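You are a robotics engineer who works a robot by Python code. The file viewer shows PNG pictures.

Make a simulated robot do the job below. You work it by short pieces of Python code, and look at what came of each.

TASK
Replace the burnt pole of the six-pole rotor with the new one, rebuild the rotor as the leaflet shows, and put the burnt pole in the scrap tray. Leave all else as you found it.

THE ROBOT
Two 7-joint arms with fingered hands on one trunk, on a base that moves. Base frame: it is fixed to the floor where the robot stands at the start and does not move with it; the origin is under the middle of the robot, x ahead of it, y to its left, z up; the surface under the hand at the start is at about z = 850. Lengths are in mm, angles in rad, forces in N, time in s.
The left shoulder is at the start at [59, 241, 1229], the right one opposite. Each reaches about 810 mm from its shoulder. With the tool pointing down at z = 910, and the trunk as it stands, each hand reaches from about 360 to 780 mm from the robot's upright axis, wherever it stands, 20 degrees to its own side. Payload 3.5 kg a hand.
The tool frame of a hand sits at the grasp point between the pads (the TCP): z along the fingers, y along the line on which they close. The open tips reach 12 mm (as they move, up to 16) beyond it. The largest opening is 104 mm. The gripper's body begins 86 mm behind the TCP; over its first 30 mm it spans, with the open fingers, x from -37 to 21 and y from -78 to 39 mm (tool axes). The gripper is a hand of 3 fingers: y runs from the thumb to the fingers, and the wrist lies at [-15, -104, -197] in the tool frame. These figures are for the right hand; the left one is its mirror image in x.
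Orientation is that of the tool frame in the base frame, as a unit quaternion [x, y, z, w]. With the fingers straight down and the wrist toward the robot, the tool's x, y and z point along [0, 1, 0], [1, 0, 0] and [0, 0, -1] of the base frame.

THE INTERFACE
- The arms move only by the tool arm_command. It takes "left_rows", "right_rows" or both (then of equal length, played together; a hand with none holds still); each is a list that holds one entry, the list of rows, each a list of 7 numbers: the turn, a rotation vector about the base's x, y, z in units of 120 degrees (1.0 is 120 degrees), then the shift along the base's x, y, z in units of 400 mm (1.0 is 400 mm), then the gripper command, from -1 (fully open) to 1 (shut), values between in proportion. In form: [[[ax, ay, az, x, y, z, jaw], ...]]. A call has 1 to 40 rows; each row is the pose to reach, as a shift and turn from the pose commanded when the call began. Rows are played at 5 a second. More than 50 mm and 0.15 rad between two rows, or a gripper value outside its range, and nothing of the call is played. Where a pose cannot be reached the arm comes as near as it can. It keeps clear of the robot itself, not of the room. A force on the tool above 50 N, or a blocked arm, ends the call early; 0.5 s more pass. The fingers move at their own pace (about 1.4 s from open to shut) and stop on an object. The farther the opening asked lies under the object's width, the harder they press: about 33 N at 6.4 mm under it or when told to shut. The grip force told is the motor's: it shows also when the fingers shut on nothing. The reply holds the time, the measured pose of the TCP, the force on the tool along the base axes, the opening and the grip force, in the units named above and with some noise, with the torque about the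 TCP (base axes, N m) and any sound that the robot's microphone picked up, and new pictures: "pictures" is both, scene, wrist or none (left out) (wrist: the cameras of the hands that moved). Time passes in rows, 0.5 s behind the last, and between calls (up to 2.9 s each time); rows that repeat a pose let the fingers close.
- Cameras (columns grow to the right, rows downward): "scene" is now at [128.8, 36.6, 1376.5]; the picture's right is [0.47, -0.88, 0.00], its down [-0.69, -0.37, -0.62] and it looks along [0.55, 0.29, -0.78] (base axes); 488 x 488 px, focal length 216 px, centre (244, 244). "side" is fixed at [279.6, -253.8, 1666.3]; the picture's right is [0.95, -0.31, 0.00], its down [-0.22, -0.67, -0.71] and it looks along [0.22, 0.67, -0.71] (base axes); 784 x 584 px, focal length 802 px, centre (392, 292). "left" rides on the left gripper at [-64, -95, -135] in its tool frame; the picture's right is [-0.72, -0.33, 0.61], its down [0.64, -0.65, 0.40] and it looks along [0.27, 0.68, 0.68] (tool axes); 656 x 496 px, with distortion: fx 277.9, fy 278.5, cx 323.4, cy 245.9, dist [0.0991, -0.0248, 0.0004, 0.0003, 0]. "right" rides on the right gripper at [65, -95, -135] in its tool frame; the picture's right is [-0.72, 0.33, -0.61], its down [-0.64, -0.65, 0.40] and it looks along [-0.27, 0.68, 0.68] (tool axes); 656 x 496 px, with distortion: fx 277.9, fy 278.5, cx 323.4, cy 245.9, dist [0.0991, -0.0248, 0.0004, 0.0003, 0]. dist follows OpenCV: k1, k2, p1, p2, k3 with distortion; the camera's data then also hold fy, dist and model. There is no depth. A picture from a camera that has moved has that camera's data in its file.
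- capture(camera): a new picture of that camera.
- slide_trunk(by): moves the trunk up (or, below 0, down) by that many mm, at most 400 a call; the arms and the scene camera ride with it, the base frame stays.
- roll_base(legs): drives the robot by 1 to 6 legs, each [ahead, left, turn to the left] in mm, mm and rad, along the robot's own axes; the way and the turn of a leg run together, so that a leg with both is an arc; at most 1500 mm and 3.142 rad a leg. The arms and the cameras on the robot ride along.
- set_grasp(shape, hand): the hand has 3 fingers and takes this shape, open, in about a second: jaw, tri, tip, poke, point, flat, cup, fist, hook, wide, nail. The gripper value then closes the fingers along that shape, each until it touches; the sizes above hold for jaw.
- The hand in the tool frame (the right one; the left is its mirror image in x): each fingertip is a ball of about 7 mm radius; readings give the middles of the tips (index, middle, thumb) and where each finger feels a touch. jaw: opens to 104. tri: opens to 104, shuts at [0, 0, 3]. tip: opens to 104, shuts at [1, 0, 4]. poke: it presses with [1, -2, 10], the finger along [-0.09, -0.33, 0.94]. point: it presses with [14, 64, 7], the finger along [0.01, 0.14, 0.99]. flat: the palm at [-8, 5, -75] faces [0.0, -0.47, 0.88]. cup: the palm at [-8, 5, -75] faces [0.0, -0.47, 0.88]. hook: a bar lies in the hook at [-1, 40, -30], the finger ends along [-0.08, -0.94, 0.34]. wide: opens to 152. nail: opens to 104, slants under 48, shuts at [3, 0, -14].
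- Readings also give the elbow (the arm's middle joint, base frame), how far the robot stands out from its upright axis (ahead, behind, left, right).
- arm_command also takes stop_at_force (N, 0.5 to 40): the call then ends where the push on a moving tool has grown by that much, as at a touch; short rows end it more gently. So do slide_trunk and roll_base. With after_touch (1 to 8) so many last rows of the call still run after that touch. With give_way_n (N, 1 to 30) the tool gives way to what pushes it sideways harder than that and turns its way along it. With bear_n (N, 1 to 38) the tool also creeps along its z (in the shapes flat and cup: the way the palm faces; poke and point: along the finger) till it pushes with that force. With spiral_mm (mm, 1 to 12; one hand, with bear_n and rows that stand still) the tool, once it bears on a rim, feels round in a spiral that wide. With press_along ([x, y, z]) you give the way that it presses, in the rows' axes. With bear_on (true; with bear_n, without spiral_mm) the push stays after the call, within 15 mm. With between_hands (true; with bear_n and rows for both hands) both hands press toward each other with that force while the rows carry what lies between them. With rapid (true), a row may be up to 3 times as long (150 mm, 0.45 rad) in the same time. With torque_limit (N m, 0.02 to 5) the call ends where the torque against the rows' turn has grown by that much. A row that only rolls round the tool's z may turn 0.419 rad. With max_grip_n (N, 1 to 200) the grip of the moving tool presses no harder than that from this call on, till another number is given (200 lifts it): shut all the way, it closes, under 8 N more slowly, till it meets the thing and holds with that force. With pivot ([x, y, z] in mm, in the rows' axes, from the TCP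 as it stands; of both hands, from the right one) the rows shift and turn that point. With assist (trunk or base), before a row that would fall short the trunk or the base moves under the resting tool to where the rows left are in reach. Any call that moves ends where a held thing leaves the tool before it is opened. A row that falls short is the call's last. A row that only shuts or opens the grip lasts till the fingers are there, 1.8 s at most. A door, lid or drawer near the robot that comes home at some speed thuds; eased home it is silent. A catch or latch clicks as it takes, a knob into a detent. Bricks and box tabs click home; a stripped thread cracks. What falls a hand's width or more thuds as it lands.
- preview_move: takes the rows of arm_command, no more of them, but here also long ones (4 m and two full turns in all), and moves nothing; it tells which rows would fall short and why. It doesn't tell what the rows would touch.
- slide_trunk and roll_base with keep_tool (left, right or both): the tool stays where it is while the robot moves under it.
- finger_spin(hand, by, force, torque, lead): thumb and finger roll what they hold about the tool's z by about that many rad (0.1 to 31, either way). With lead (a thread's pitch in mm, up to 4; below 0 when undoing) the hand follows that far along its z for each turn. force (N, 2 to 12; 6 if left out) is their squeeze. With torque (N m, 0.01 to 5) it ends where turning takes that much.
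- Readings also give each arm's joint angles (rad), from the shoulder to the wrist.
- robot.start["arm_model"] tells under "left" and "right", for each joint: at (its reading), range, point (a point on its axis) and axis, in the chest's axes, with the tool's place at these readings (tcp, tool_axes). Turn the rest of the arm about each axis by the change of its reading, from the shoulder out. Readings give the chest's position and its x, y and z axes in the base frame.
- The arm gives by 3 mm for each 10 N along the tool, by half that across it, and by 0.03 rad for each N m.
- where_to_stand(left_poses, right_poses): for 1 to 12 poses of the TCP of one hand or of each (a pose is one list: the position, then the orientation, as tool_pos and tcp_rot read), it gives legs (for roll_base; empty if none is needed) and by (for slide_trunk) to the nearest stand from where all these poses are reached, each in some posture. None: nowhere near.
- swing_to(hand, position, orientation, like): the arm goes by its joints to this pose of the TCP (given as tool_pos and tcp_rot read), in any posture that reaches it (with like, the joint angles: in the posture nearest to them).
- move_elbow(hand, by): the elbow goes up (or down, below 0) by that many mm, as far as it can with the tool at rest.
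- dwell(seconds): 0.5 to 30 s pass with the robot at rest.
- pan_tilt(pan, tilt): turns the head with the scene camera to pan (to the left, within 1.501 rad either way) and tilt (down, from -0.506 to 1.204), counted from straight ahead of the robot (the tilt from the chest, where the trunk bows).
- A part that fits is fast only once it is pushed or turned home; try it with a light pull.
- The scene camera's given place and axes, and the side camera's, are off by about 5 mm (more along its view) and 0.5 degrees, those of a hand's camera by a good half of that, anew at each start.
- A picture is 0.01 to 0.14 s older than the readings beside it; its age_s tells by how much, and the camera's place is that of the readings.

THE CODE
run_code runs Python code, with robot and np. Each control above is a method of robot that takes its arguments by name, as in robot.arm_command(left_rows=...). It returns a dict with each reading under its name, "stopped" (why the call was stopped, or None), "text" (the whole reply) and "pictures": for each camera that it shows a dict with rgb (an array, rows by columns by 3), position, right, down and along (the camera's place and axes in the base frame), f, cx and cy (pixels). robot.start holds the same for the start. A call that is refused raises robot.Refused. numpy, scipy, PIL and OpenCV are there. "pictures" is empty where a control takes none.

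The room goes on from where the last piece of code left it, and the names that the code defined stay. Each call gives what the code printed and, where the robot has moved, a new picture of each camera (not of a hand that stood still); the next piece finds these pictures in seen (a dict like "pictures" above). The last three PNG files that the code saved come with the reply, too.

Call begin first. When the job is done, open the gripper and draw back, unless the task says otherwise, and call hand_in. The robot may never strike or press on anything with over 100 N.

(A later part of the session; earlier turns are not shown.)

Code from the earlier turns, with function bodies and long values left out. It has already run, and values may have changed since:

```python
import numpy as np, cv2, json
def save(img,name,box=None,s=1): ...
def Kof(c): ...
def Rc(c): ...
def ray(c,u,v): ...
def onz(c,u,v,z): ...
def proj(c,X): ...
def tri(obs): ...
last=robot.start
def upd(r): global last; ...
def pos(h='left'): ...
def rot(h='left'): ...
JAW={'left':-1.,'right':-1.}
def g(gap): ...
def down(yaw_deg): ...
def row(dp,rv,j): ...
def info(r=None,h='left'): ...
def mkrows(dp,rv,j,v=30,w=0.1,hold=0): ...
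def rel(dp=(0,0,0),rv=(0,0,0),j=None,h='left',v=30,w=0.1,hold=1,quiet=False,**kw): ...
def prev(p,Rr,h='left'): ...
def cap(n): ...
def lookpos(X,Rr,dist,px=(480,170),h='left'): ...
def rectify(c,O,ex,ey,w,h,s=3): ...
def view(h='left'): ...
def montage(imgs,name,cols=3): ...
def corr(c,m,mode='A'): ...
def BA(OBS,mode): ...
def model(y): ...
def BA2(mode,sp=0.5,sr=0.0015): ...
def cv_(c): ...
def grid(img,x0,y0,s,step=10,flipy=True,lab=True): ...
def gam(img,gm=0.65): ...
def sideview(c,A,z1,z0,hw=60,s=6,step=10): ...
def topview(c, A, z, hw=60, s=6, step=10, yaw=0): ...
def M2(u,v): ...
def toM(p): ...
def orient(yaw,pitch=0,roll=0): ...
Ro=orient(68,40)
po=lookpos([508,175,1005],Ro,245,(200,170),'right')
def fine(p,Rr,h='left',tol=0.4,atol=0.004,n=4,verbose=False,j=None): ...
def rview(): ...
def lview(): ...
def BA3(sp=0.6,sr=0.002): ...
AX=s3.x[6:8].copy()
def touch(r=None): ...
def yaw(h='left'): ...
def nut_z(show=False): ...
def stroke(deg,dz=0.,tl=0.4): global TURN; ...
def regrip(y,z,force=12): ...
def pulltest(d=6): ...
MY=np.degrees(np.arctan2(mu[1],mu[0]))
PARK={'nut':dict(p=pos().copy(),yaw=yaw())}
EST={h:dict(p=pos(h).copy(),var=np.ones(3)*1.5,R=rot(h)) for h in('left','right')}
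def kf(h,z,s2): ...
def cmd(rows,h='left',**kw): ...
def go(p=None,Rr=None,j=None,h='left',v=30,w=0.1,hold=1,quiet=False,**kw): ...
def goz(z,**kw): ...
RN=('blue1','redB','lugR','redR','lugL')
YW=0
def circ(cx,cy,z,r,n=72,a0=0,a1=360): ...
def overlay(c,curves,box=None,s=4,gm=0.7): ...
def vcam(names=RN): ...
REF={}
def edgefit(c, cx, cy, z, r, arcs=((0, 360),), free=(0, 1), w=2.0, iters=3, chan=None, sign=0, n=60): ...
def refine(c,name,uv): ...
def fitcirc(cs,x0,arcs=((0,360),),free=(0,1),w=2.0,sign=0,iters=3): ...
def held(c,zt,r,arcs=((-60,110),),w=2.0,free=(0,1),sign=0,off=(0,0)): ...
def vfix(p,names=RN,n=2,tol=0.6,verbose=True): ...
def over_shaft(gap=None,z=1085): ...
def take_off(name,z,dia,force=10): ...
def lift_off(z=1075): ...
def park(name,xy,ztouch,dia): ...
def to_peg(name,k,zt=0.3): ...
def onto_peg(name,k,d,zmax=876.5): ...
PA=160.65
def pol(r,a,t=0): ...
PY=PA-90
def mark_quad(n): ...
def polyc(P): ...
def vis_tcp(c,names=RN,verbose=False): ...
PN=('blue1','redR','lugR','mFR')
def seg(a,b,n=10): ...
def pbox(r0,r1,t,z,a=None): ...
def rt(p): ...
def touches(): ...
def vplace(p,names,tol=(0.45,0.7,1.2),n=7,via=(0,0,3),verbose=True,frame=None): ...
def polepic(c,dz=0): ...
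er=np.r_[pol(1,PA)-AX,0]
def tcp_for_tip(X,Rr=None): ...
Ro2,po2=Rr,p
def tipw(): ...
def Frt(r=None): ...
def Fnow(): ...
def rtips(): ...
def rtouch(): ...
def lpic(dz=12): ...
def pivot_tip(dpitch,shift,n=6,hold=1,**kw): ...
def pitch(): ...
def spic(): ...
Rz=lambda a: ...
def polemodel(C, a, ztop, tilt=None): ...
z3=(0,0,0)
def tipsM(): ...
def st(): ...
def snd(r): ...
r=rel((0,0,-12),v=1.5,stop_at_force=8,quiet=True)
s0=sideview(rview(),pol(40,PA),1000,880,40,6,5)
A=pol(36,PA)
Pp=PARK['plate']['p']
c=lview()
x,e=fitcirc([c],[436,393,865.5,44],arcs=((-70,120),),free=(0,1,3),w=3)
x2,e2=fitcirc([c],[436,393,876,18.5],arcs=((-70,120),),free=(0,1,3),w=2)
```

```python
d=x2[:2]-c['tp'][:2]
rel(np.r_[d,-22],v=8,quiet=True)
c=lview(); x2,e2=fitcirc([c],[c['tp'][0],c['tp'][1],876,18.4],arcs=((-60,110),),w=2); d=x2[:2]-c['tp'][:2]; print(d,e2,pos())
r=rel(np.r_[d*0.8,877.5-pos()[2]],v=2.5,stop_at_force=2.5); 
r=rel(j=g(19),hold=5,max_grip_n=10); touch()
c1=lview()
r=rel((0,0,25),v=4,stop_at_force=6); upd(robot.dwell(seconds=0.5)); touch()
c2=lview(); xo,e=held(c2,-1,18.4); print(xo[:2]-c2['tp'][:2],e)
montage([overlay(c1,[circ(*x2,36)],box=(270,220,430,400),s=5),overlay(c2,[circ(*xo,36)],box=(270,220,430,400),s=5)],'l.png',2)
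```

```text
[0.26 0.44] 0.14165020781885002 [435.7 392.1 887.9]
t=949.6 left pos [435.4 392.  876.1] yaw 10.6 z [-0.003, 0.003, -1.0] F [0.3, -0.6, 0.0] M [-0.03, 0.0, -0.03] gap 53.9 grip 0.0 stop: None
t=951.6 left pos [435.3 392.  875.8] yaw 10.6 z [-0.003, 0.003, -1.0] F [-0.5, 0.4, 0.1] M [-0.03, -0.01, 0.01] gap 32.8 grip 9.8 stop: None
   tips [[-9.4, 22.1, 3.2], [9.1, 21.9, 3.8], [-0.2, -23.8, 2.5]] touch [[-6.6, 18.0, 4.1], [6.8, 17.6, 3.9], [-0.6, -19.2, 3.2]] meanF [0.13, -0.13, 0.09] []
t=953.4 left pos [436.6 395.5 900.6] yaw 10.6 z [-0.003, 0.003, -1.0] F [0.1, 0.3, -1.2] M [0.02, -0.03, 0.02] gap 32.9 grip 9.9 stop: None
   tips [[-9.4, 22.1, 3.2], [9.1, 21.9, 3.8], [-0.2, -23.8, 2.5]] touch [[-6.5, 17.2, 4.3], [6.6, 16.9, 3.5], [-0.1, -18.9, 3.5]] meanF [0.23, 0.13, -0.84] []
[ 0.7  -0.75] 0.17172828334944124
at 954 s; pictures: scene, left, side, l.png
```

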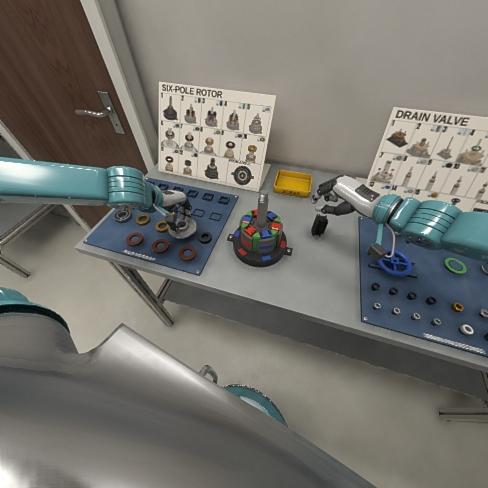

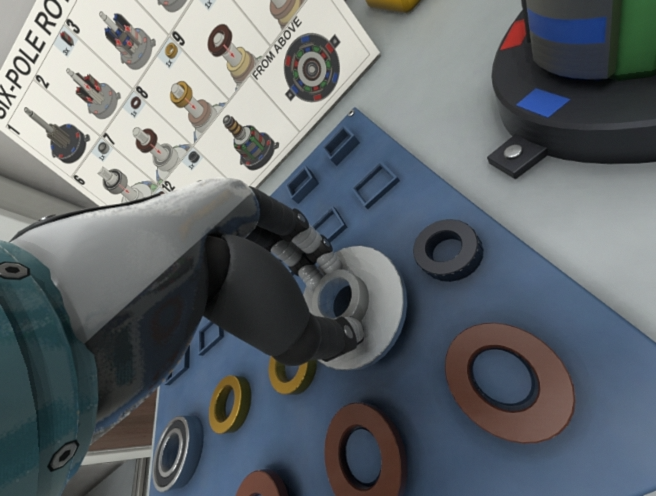

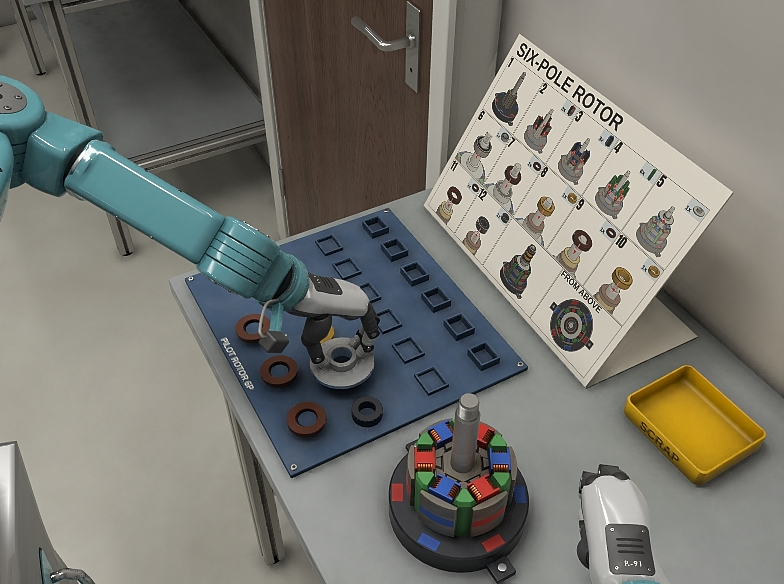

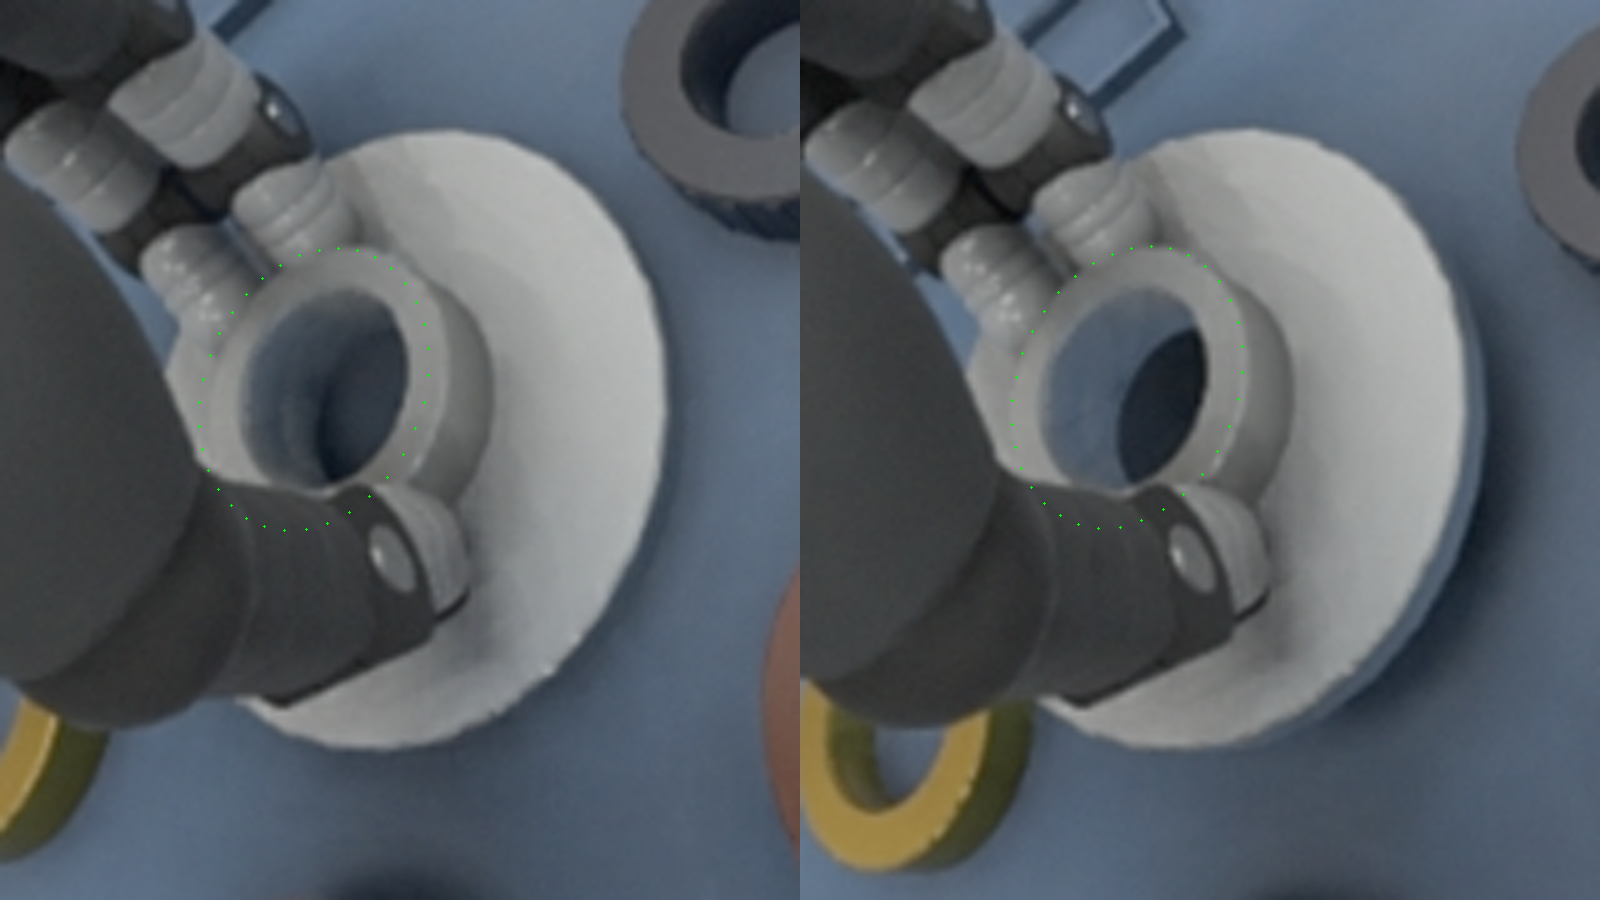

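```python
def to_shaft(z=1078):
    goz(990,v=25,quiet=True)
    go(np.r_[M2(100,40),1085],down(MY),v=25,quiet=True)
    go(np.r_[AX,1085],down(YW),v=20,quiet=True)
    go(np.r_[AX,z],down(YW),v=10,quiet=True)
    return vfix(np.r_[AX,z])
to_shaft(1075)
s0=sideview(rview(),AX,1090,980,55,6)
r=goz(1050,v=2.5,stop_at_force=2.5)
vfix(np.r_[AX,1050],tol=0.5)
c=vcam(); s1=sideview(rview(),AX,1090,980,55,6)
montage([s0,s1],'sp.png',2); save(overlay(c,[circ(*AX,1048.3,9.75,24),circ(*AX,c['tp'][2]-0.5,13.3,36)],box=(270,220,430,400),s=5),'l.png')
```

```text
vis [ 507.93  175.11 1074.9 ] [-0.06 -0.03  0.1 ] 0.13 est [ 507.93  175.11 1074.9 ]
t=961.9 left pos [ 510.9  174.2 1049.6] yaw 0.0 z [-0.001, 0.001, -1.0] F [-0.3, 0.6, -2.2] M [-0.01, 0.0, -0.02] gap 31.4 grip 9.8 stop: None
   vis [ 507.25  175.89 1049.33] [-0.09 -0.04  0.08] 0.16 est [ 508.61  175.43 1050.18]
at 963 s; pictures: scene, left, side, sp.png, l.png
```

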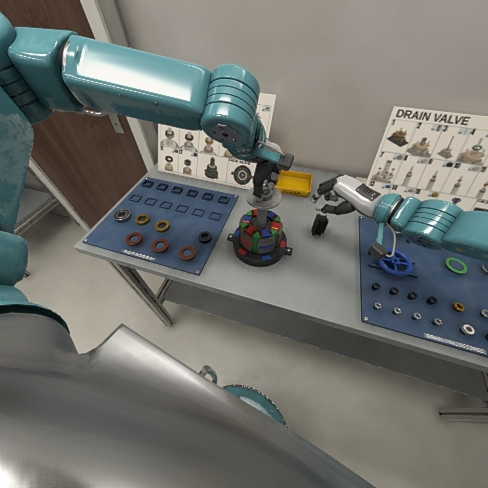

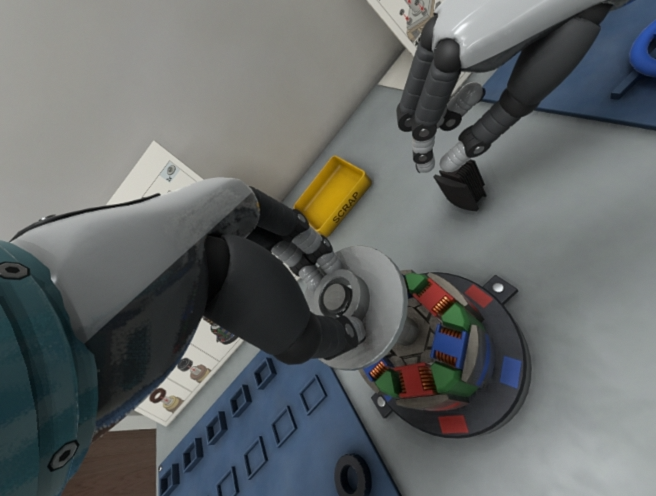

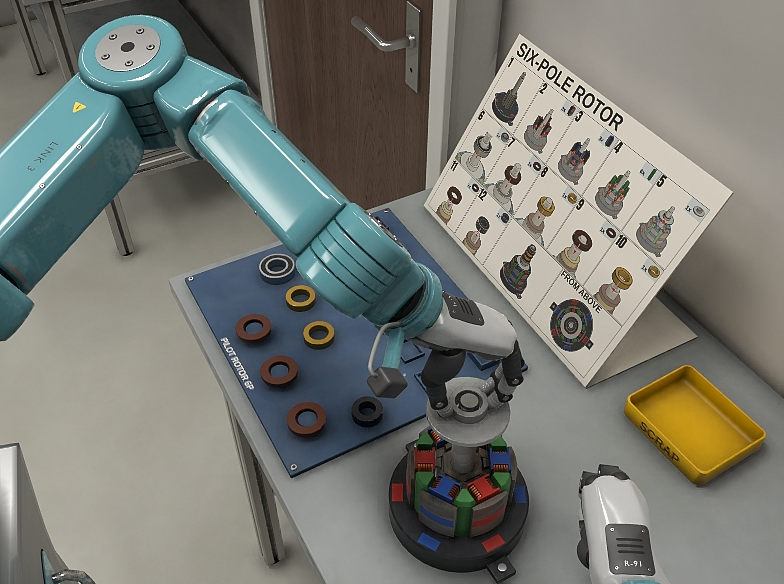

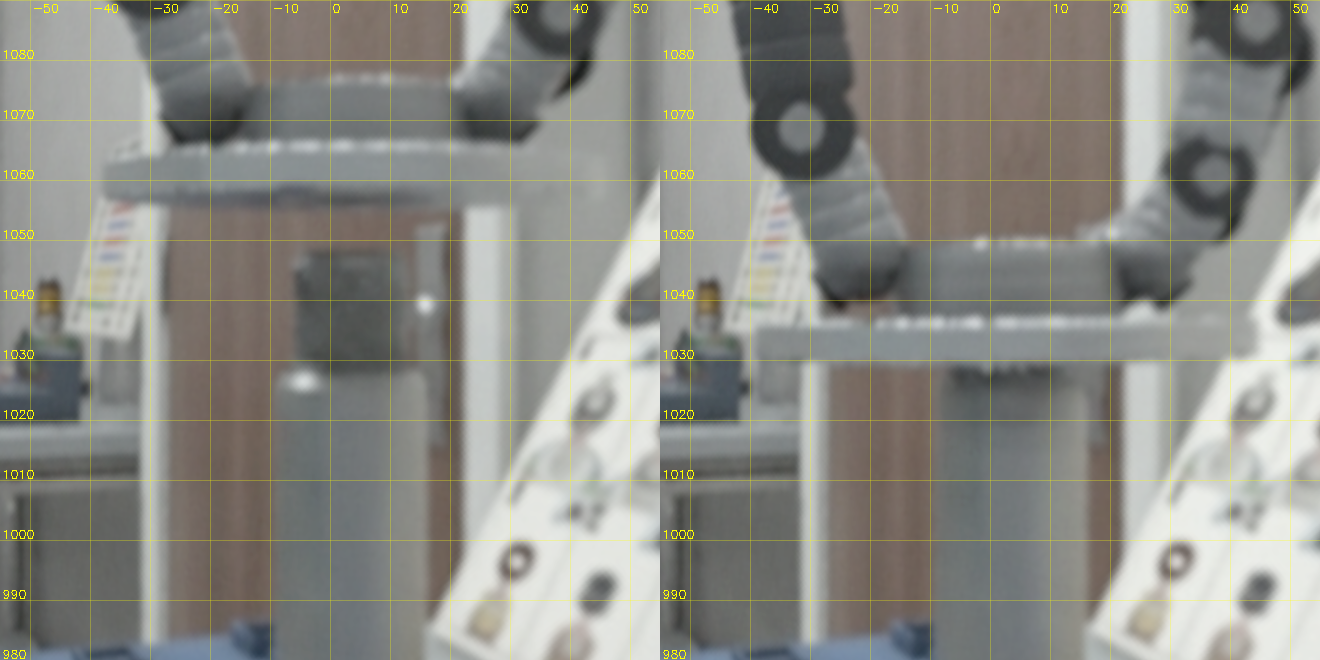

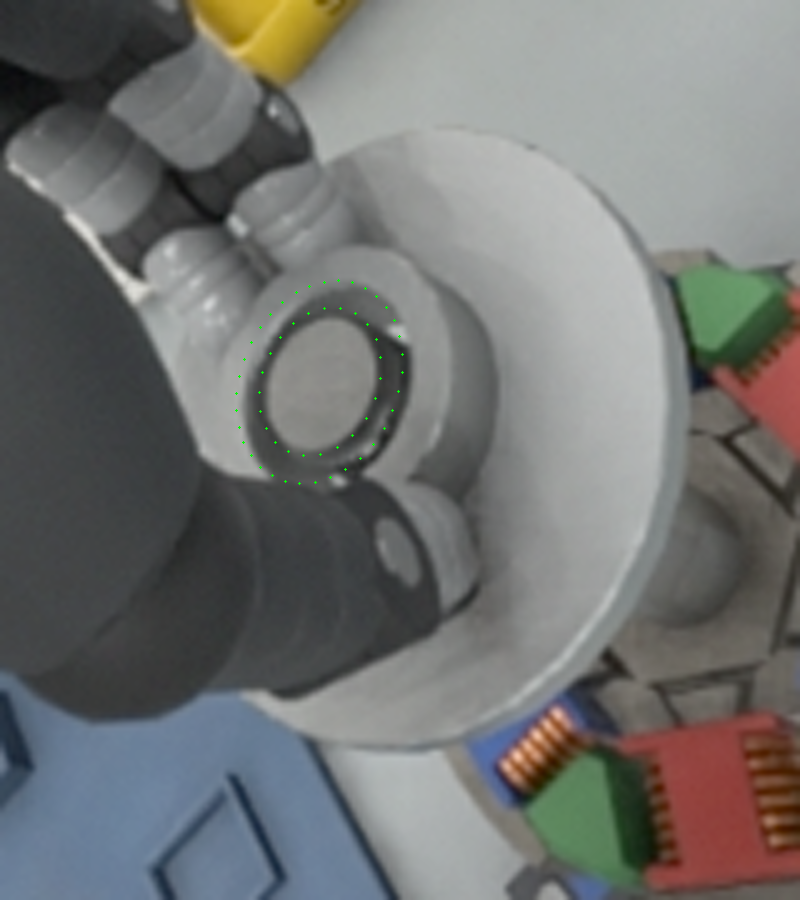

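```python
def vs():
    upd(robot.dwell(seconds=0.5)); c=vcam(); print('  vis',(c['tp']-np.r_[AX,0]).round(1),'F',last['left_mean force'],'gap',last['left_finger_gap'],round(c['err'],2)); return c
r=rel((0,0,-14),v=1.2,stop_at_force=3,quiet=True); print(r['stopped']); c=vs()
if not r['stopped']:
    r=rel((0,0,-50),v=3,stop_at_force=3.5,quiet=True); print(r['stopped']); c=vs()
touch()
save(sideview(rview(),AX,1060,930,60,6),'sp.png')
```

```text
None
  vis [  -1.     0.7 1036.4] F [2.72, 1.21, 0.2] gap 29.7 0.15
None
  vis [ -0.3   1.5 986. ] F [0.73, 0.03, -0.85] gap 29.0 0.27
   tips [[-9.4, 22.1, 3.2], [8.3, 22.7, 4.9], [-0.2, -24.6, 3.1]] touch [[-8.3, 18.3, 3.8], [6.3, 16.4, 3.9], [-0.2, -18.8, 2.8]] meanF [0.73, 0.03, -0.85] []
at 971 s; pictures: scene, left, side, sp.png
```

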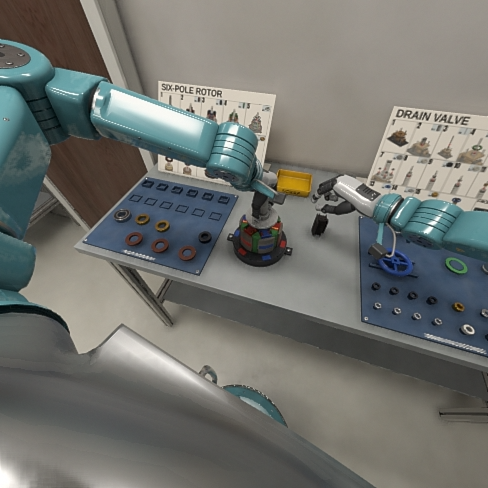

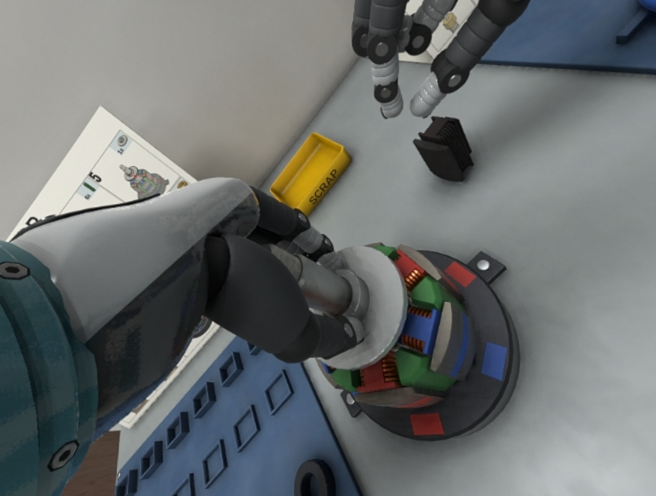

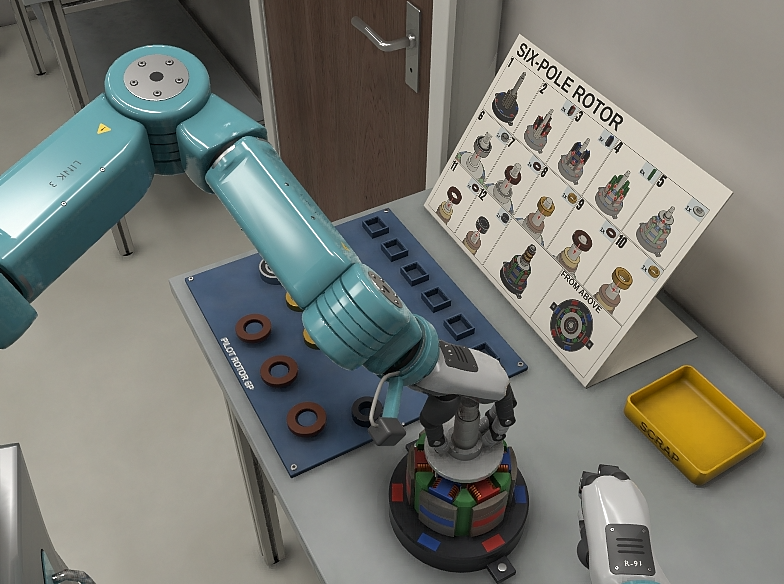

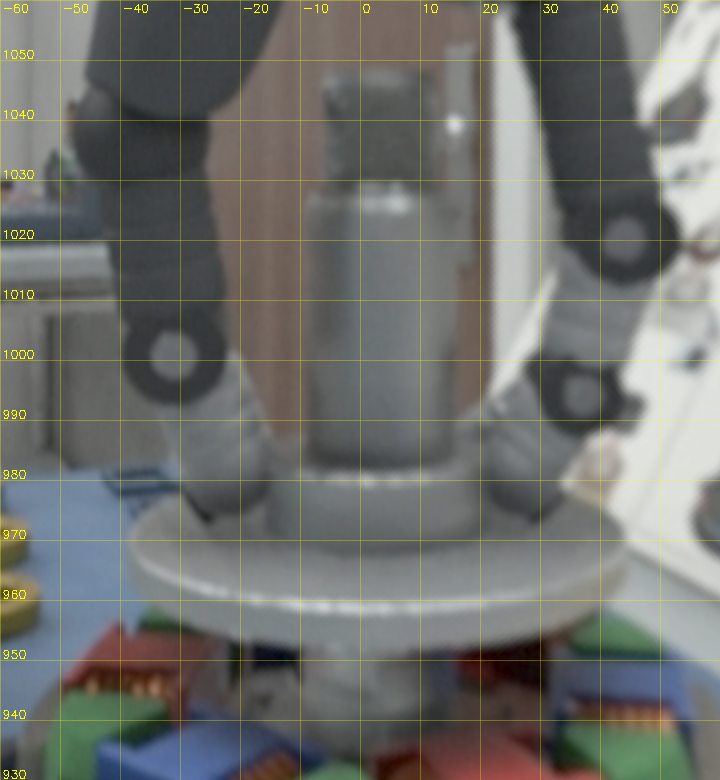

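```python
r=rel((0,0,-22),v=1.3,stop_at_force=3.5,quiet=True); print(r['stopped']); c=vs()
assert c['tp'][2]<971
rel(j=g(50),hold=3,quiet=True)
s0=sideview(rview(),AX,1060,930,60,6)
vfix(np.r_[AX,972],n=1,tol=1.0)
r=goz(1075,v=8,stop_at_force=3)
s1=sideview(rview(),AX,1060,930,60,6)
c=vcam()
montage([s0,s1],'sp.png',2)
save(overlay(c,[circ(*AX,967.5,18.4,36),circ(*AX,956.7,41,60)],s=6),'l.png')
```

```text
stopped in row 17 (left hand): the force on the tool changed by as much as was asked; the commanded pose now lies on the row's line, as far along as the tool got
  vis [  0.8   0.6 969.5] F [0.74, 0.24, 0.78] gap 30.4 0.11
   vis [508.34 175.92 970.53] [-0.31 -0.07 -0.  ] 0.39 est [508.19 175.31 972.  ]
t=982.2 left pos [ 507.7  175.9 1074.4] yaw 0.0 z [0.001, -0.001, -1.0] F [0.2, -0.5, 0.7] M [-0.03, -0.04, -0.01] gap 48.5 grip 0.0 stop: None
at 982 s; pictures: scene, left, side, sp.png, l.png
```

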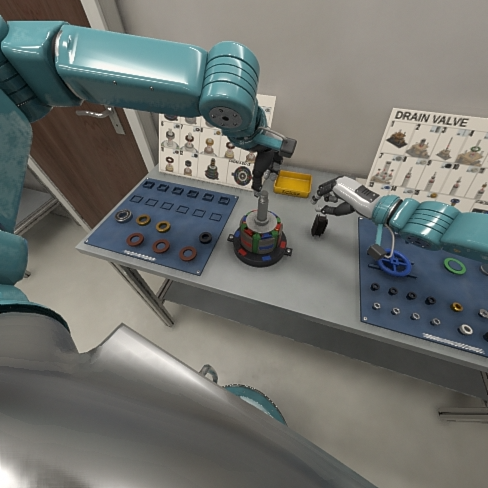

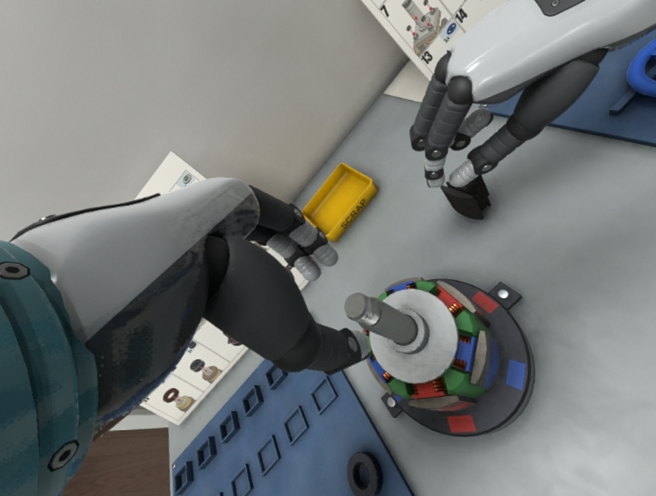

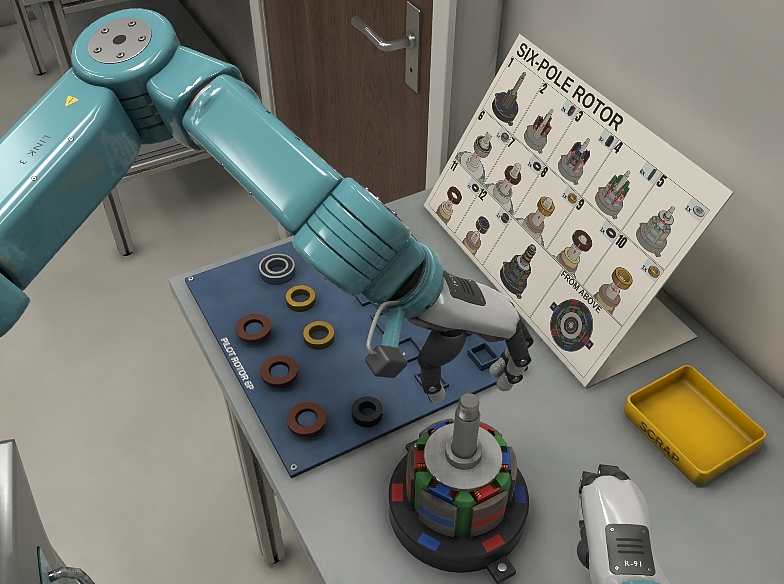

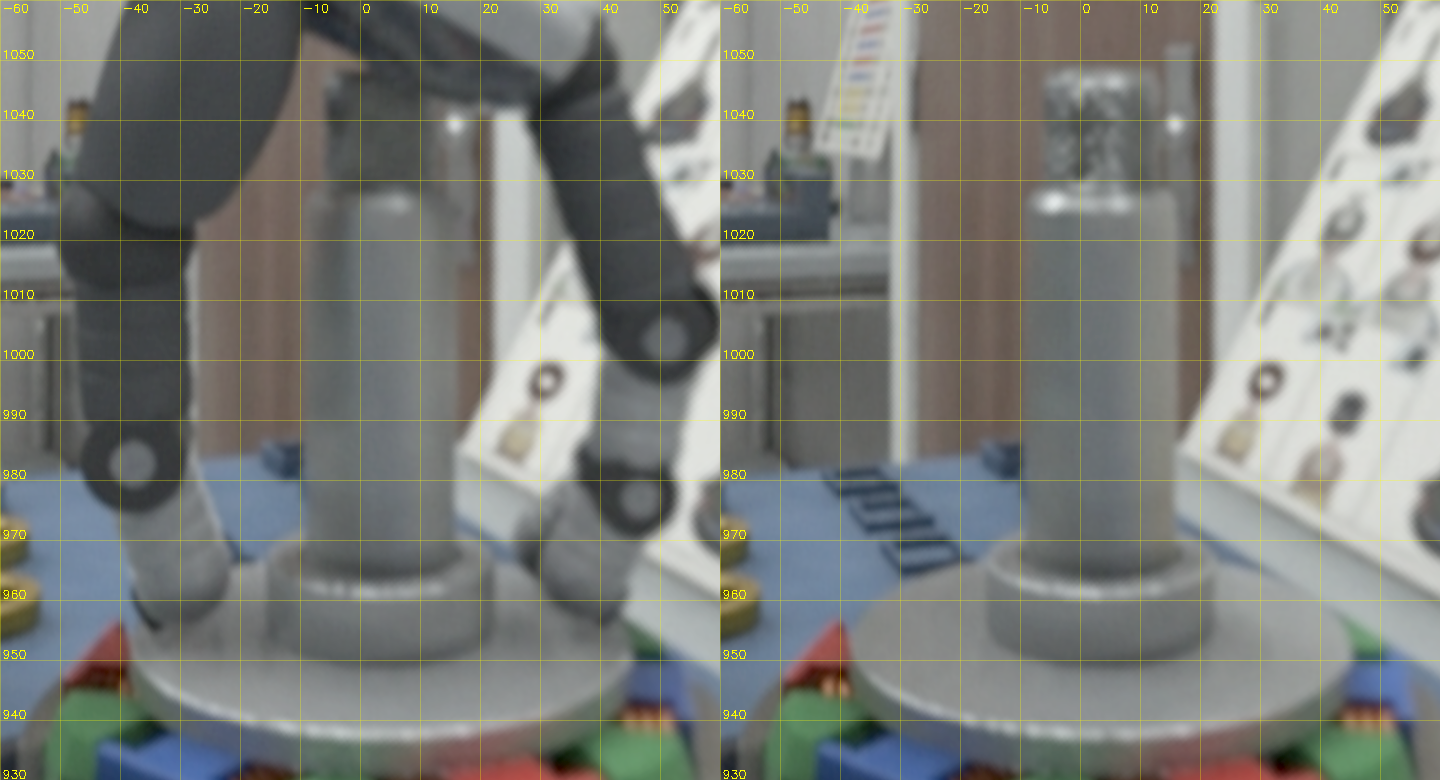

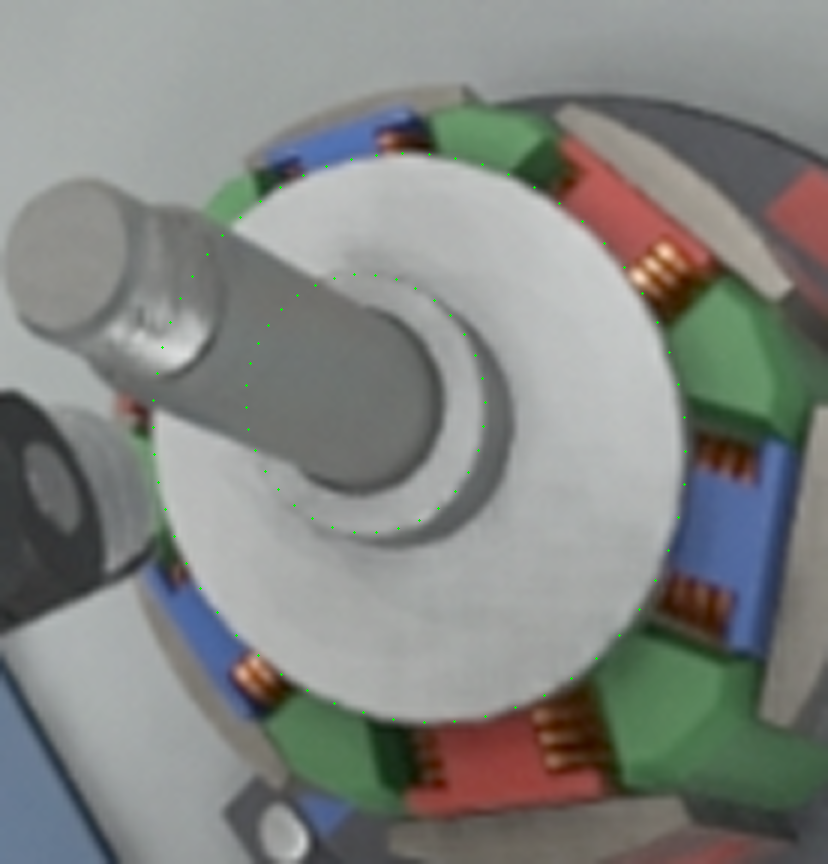

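```python
def hover(name,ztop,r,gap):
    Pp=PARK[name]['p']
    goz(1085,v=20,quiet=True)
    go(np.r_[M2(100,40),1085],down(MY),j=g(gap),v=25,quiet=True)
    go(np.r_[Pp[:2],980],down(MY),v=30,quiet=True)
    go(np.r_[Pp[:2],ztop+32],down(MY),v=15,quiet=True)
    c=lview(); x,e=fitcirc([c],[Pp[0],Pp[1],ztop,r],arcs=((-70,110),),w=3.0); d=x[:2]-c['tp'][:2]; print('off',d,e)
    return overlay(c,[circ(*x,48)],box=(280,240,440,420),s=5),d
def grab(name,d,ztop,r,ztcp,force,dia):
    rel(np.r_[d,ztop+14-EST['left']['p'][2]],v=8,quiet=True)
    c=lview(); x,e=fitcirc([c],[c['tp'][0],c['tp'][1],ztop,r],arcs=((-60,110),),w=2); d=x[:2]-c['tp'][:2]; print('off',d,e,pos())
    a=overlay(c,[circ(*x,48)],box=(270,220,430,400),s=4)
    assert np.linalg.norm(d)<3
    r_=rel(np.r_[d*0.7,ztcp-EST['left']['p'][2]],v=2.5,stop_at_force=2.5,quiet=True); print(r_['stopped'],pos())
    rel(j=g(dia-18),hold=5,max_grip_n=force,quiet=True); touch()
    r_=rel((0,0,25),v=3,stop_at_force=6,quiet=True); upd(robot.dwell(seconds=0.5)); print(r_['stopped'],last['left_finger_gap']); touch()
    c2=lview(); xo,e=held(c2,ztop-ztcp,r); print('held',xo[:2]-c2['tp'][:2],e)
    return [a,overlay(c2,[circ(*xo,48)],box=(270,220,430,400),s=4)]
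im,d=hover('brg',874.5,25.7,69); save(im,'l.png')
```

```text
off [-1.79  0.93] 0.19803973255463436
at 989 s; pictures: scene, left, side, l.png
```

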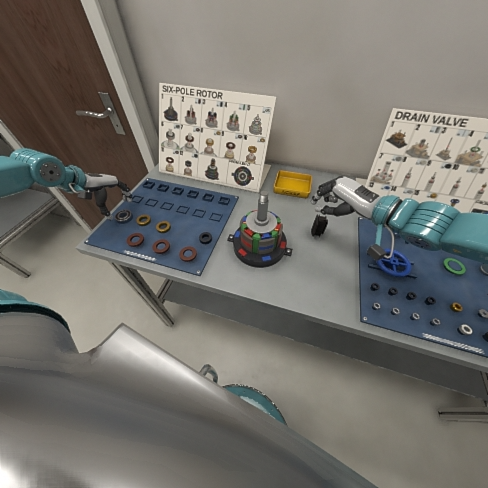

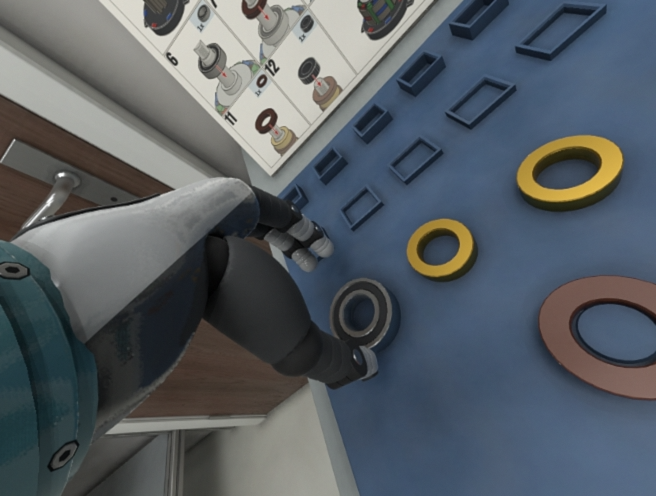

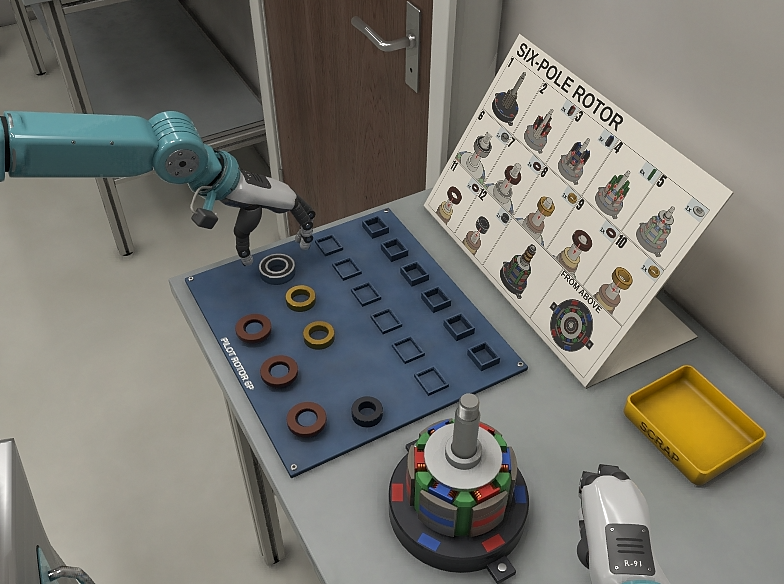

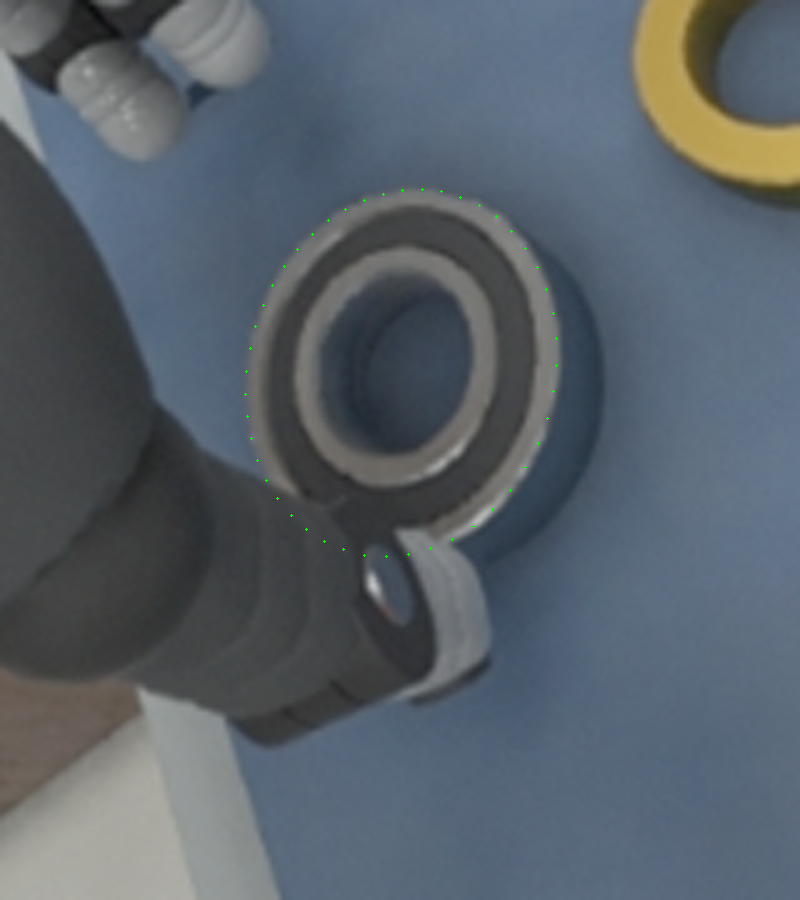

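```python
ims=grab('brg',d,874.5,25.7,872.5,14,52); montage(ims,'l.png',2)
assert len([q for q in last['left_touch'] if q is not None])==3
to_shaft(1072)
s0=sideview(rview(),AX,1090,980,55,6)
r=goz(1046,v=2.5,stop_at_force=2.5)
vfix(np.r_[AX,1046],tol=0.6)
c=vcam(); s1=sideview(rview(),AX,1090,980,55,6)
montage([s0,s1],'sp.png',2); save(overlay(c,[circ(*AX,1048.3,9.75,24),circ(*AX,c['tp'][2]+2,25.7,36)],box=(270,220,430,400),s=5),'l2.png')
```

```text
off [-1.7  -0.07] 0.3581253907500255 [397.4 612.1 887.2]
None [395.7 611.8 873. ]
   tips [[-7.6, 28.6, 3.3], [9.1, 27.5, 4.7], [0.5, -31.1, 3.2]] touch [[-7.2, 25.2, 3.6], [6.8, 23.6, 3.4], [-0.4, -26.0, 3.2]] meanF [-0.02, 0.06, 0.05] []
None 42.9
   tips [[-7.6, 28.6, 3.3], [9.1, 27.5, 4.7], [1.1, -31.3, 2.5]] touch [[-6.5, 25.7, 4.1], [8.6, 23.6, 4.4], [1.7, -25.7, 3.1]] meanF [-0.31, -0.31, -1.18] []
held [1.2  1.08] 0.6420493506568424
   vis [ 508.16  176.18 1071.36] [-0.02 -0.04  0.07] 0.13 est [ 508.29  174.57 1072.86]
t=1007.7 left pos [ 509.8  173.2 1042.9] yaw 0.2 z [-0.003, -0.0, -1.0] F [-0.1, 0.8, -0.7] M [-0.01, -0.02, 0.0] gap 42.7 grip 14.3 stop: None
   vis [ 508.2   176.22 1046.11] [-0.07 -0.05  0.09] 0.14 est [ 508.31  174.68 1045.97]
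at 1009 s; pictures: scene, left, side, l.png, sp.png, l2.png
```

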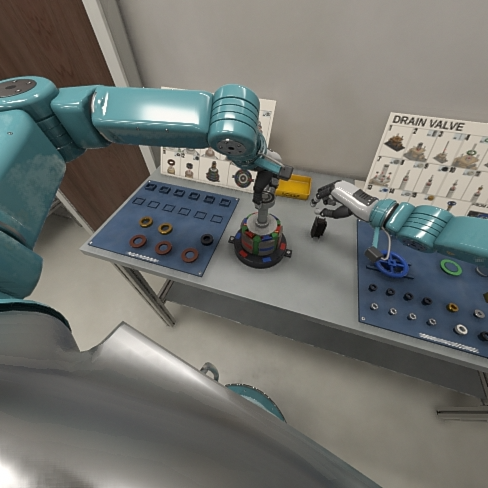

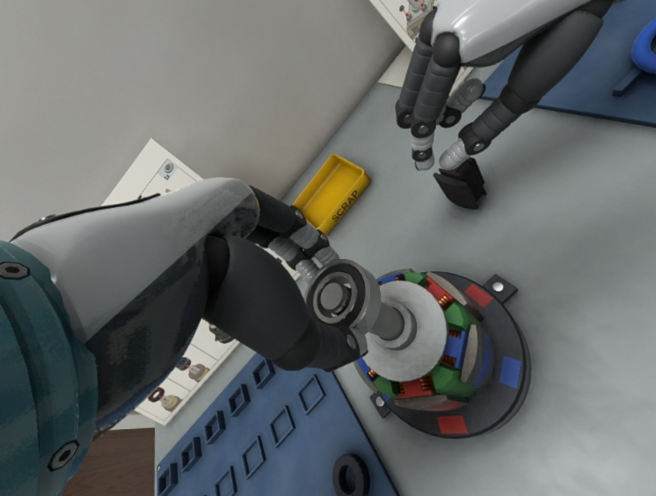

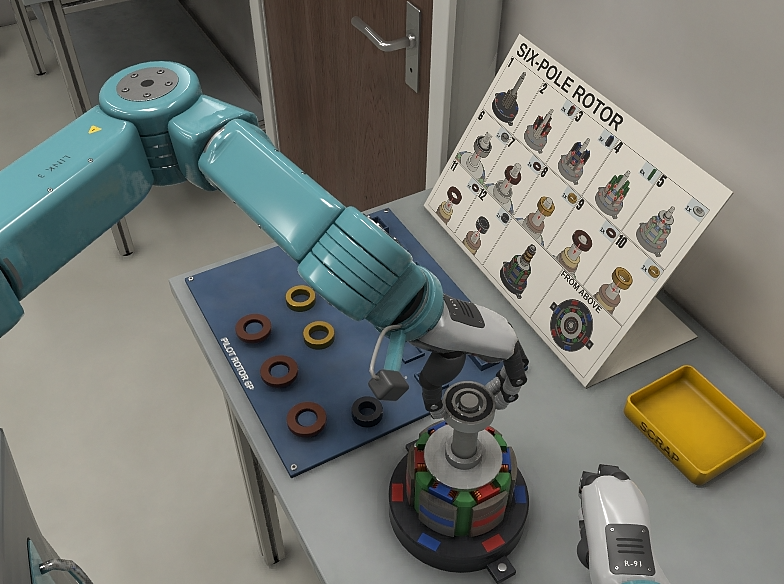

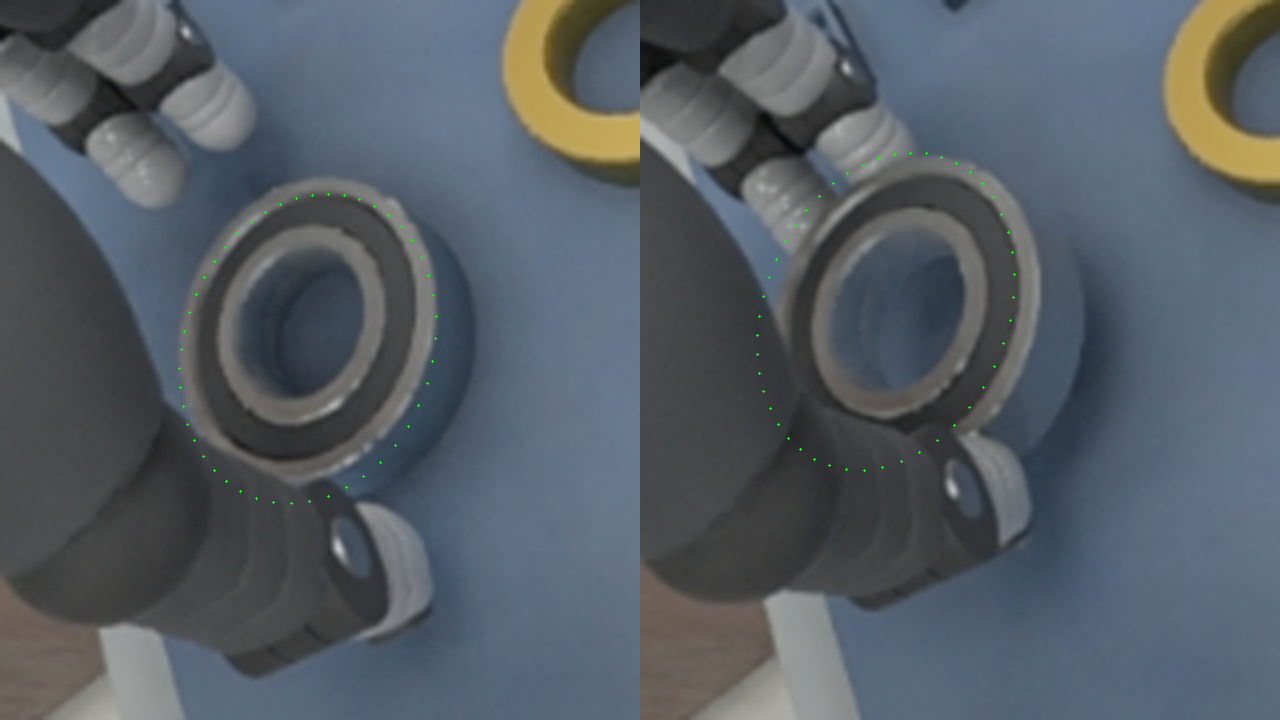

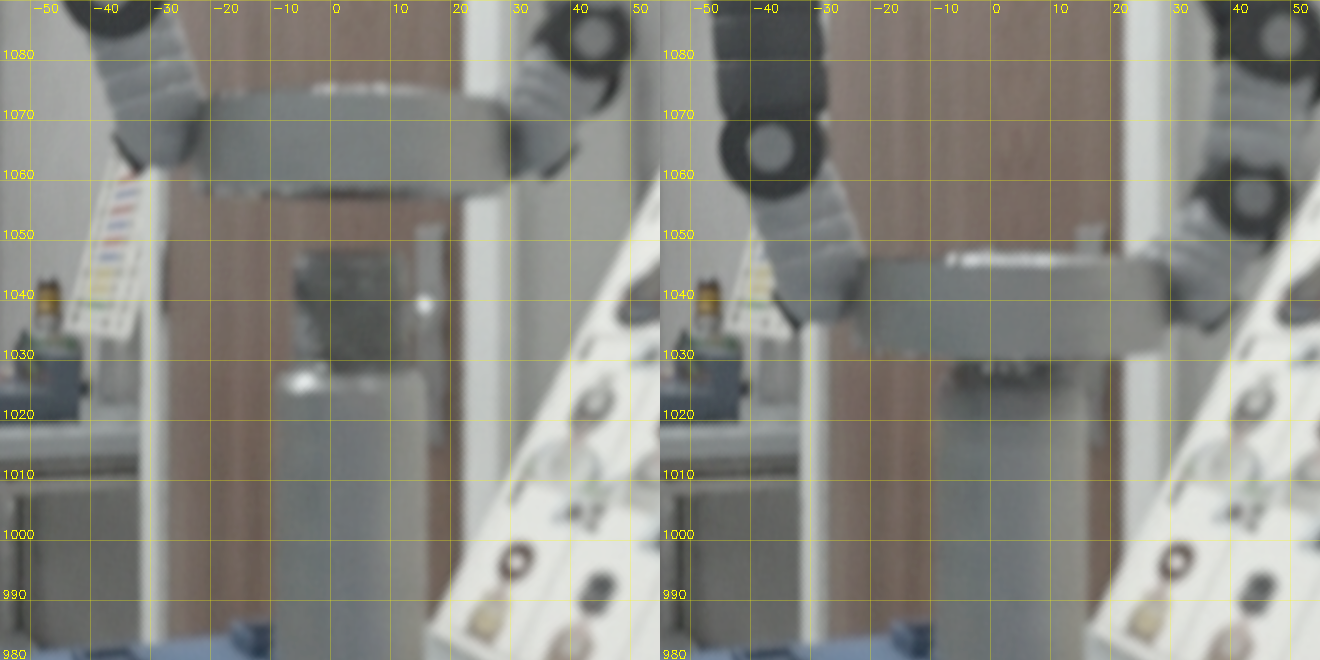

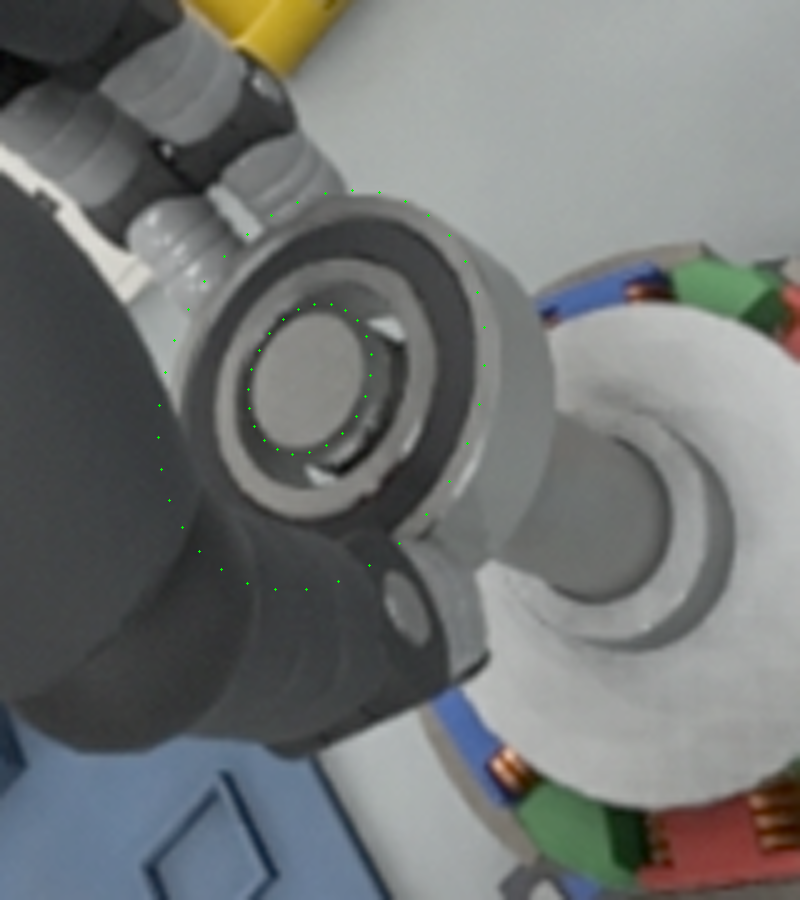

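```python
r=rel((0,0,-14),v=1.2,stop_at_force=3.5,quiet=True); print(r['stopped']); c=vs()
if not r['stopped']:
    r=rel((0,0,-38),v=2.5,stop_at_force=3.5,quiet=True); print(r['stopped']); c=vs()
touch()
save(sideview(rview(),AX,1060,930,60,6),'sp.png')
```

```text
None
  vis [   0.     1.1 1033. ] F [0.49, 0.03, -1.22] gap 42.6 0.18
None
  vis [  0.2   1.4 994.8] F [0.14, 0.09, -1.3] gap 43.3 0.26
   tips [[-8.2, 29.2, 4.2], [7.9, 28.7, 4.0], [1.1, -31.3, 2.5]] touch [[-6.7, 25.4, 4.3], [7.0, 24.1, 3.6], [1.0, -25.7, 3.3]] meanF [0.14, 0.09, -1.3] []
at 1016 s; pictures: scene, left, side, sp.png
```

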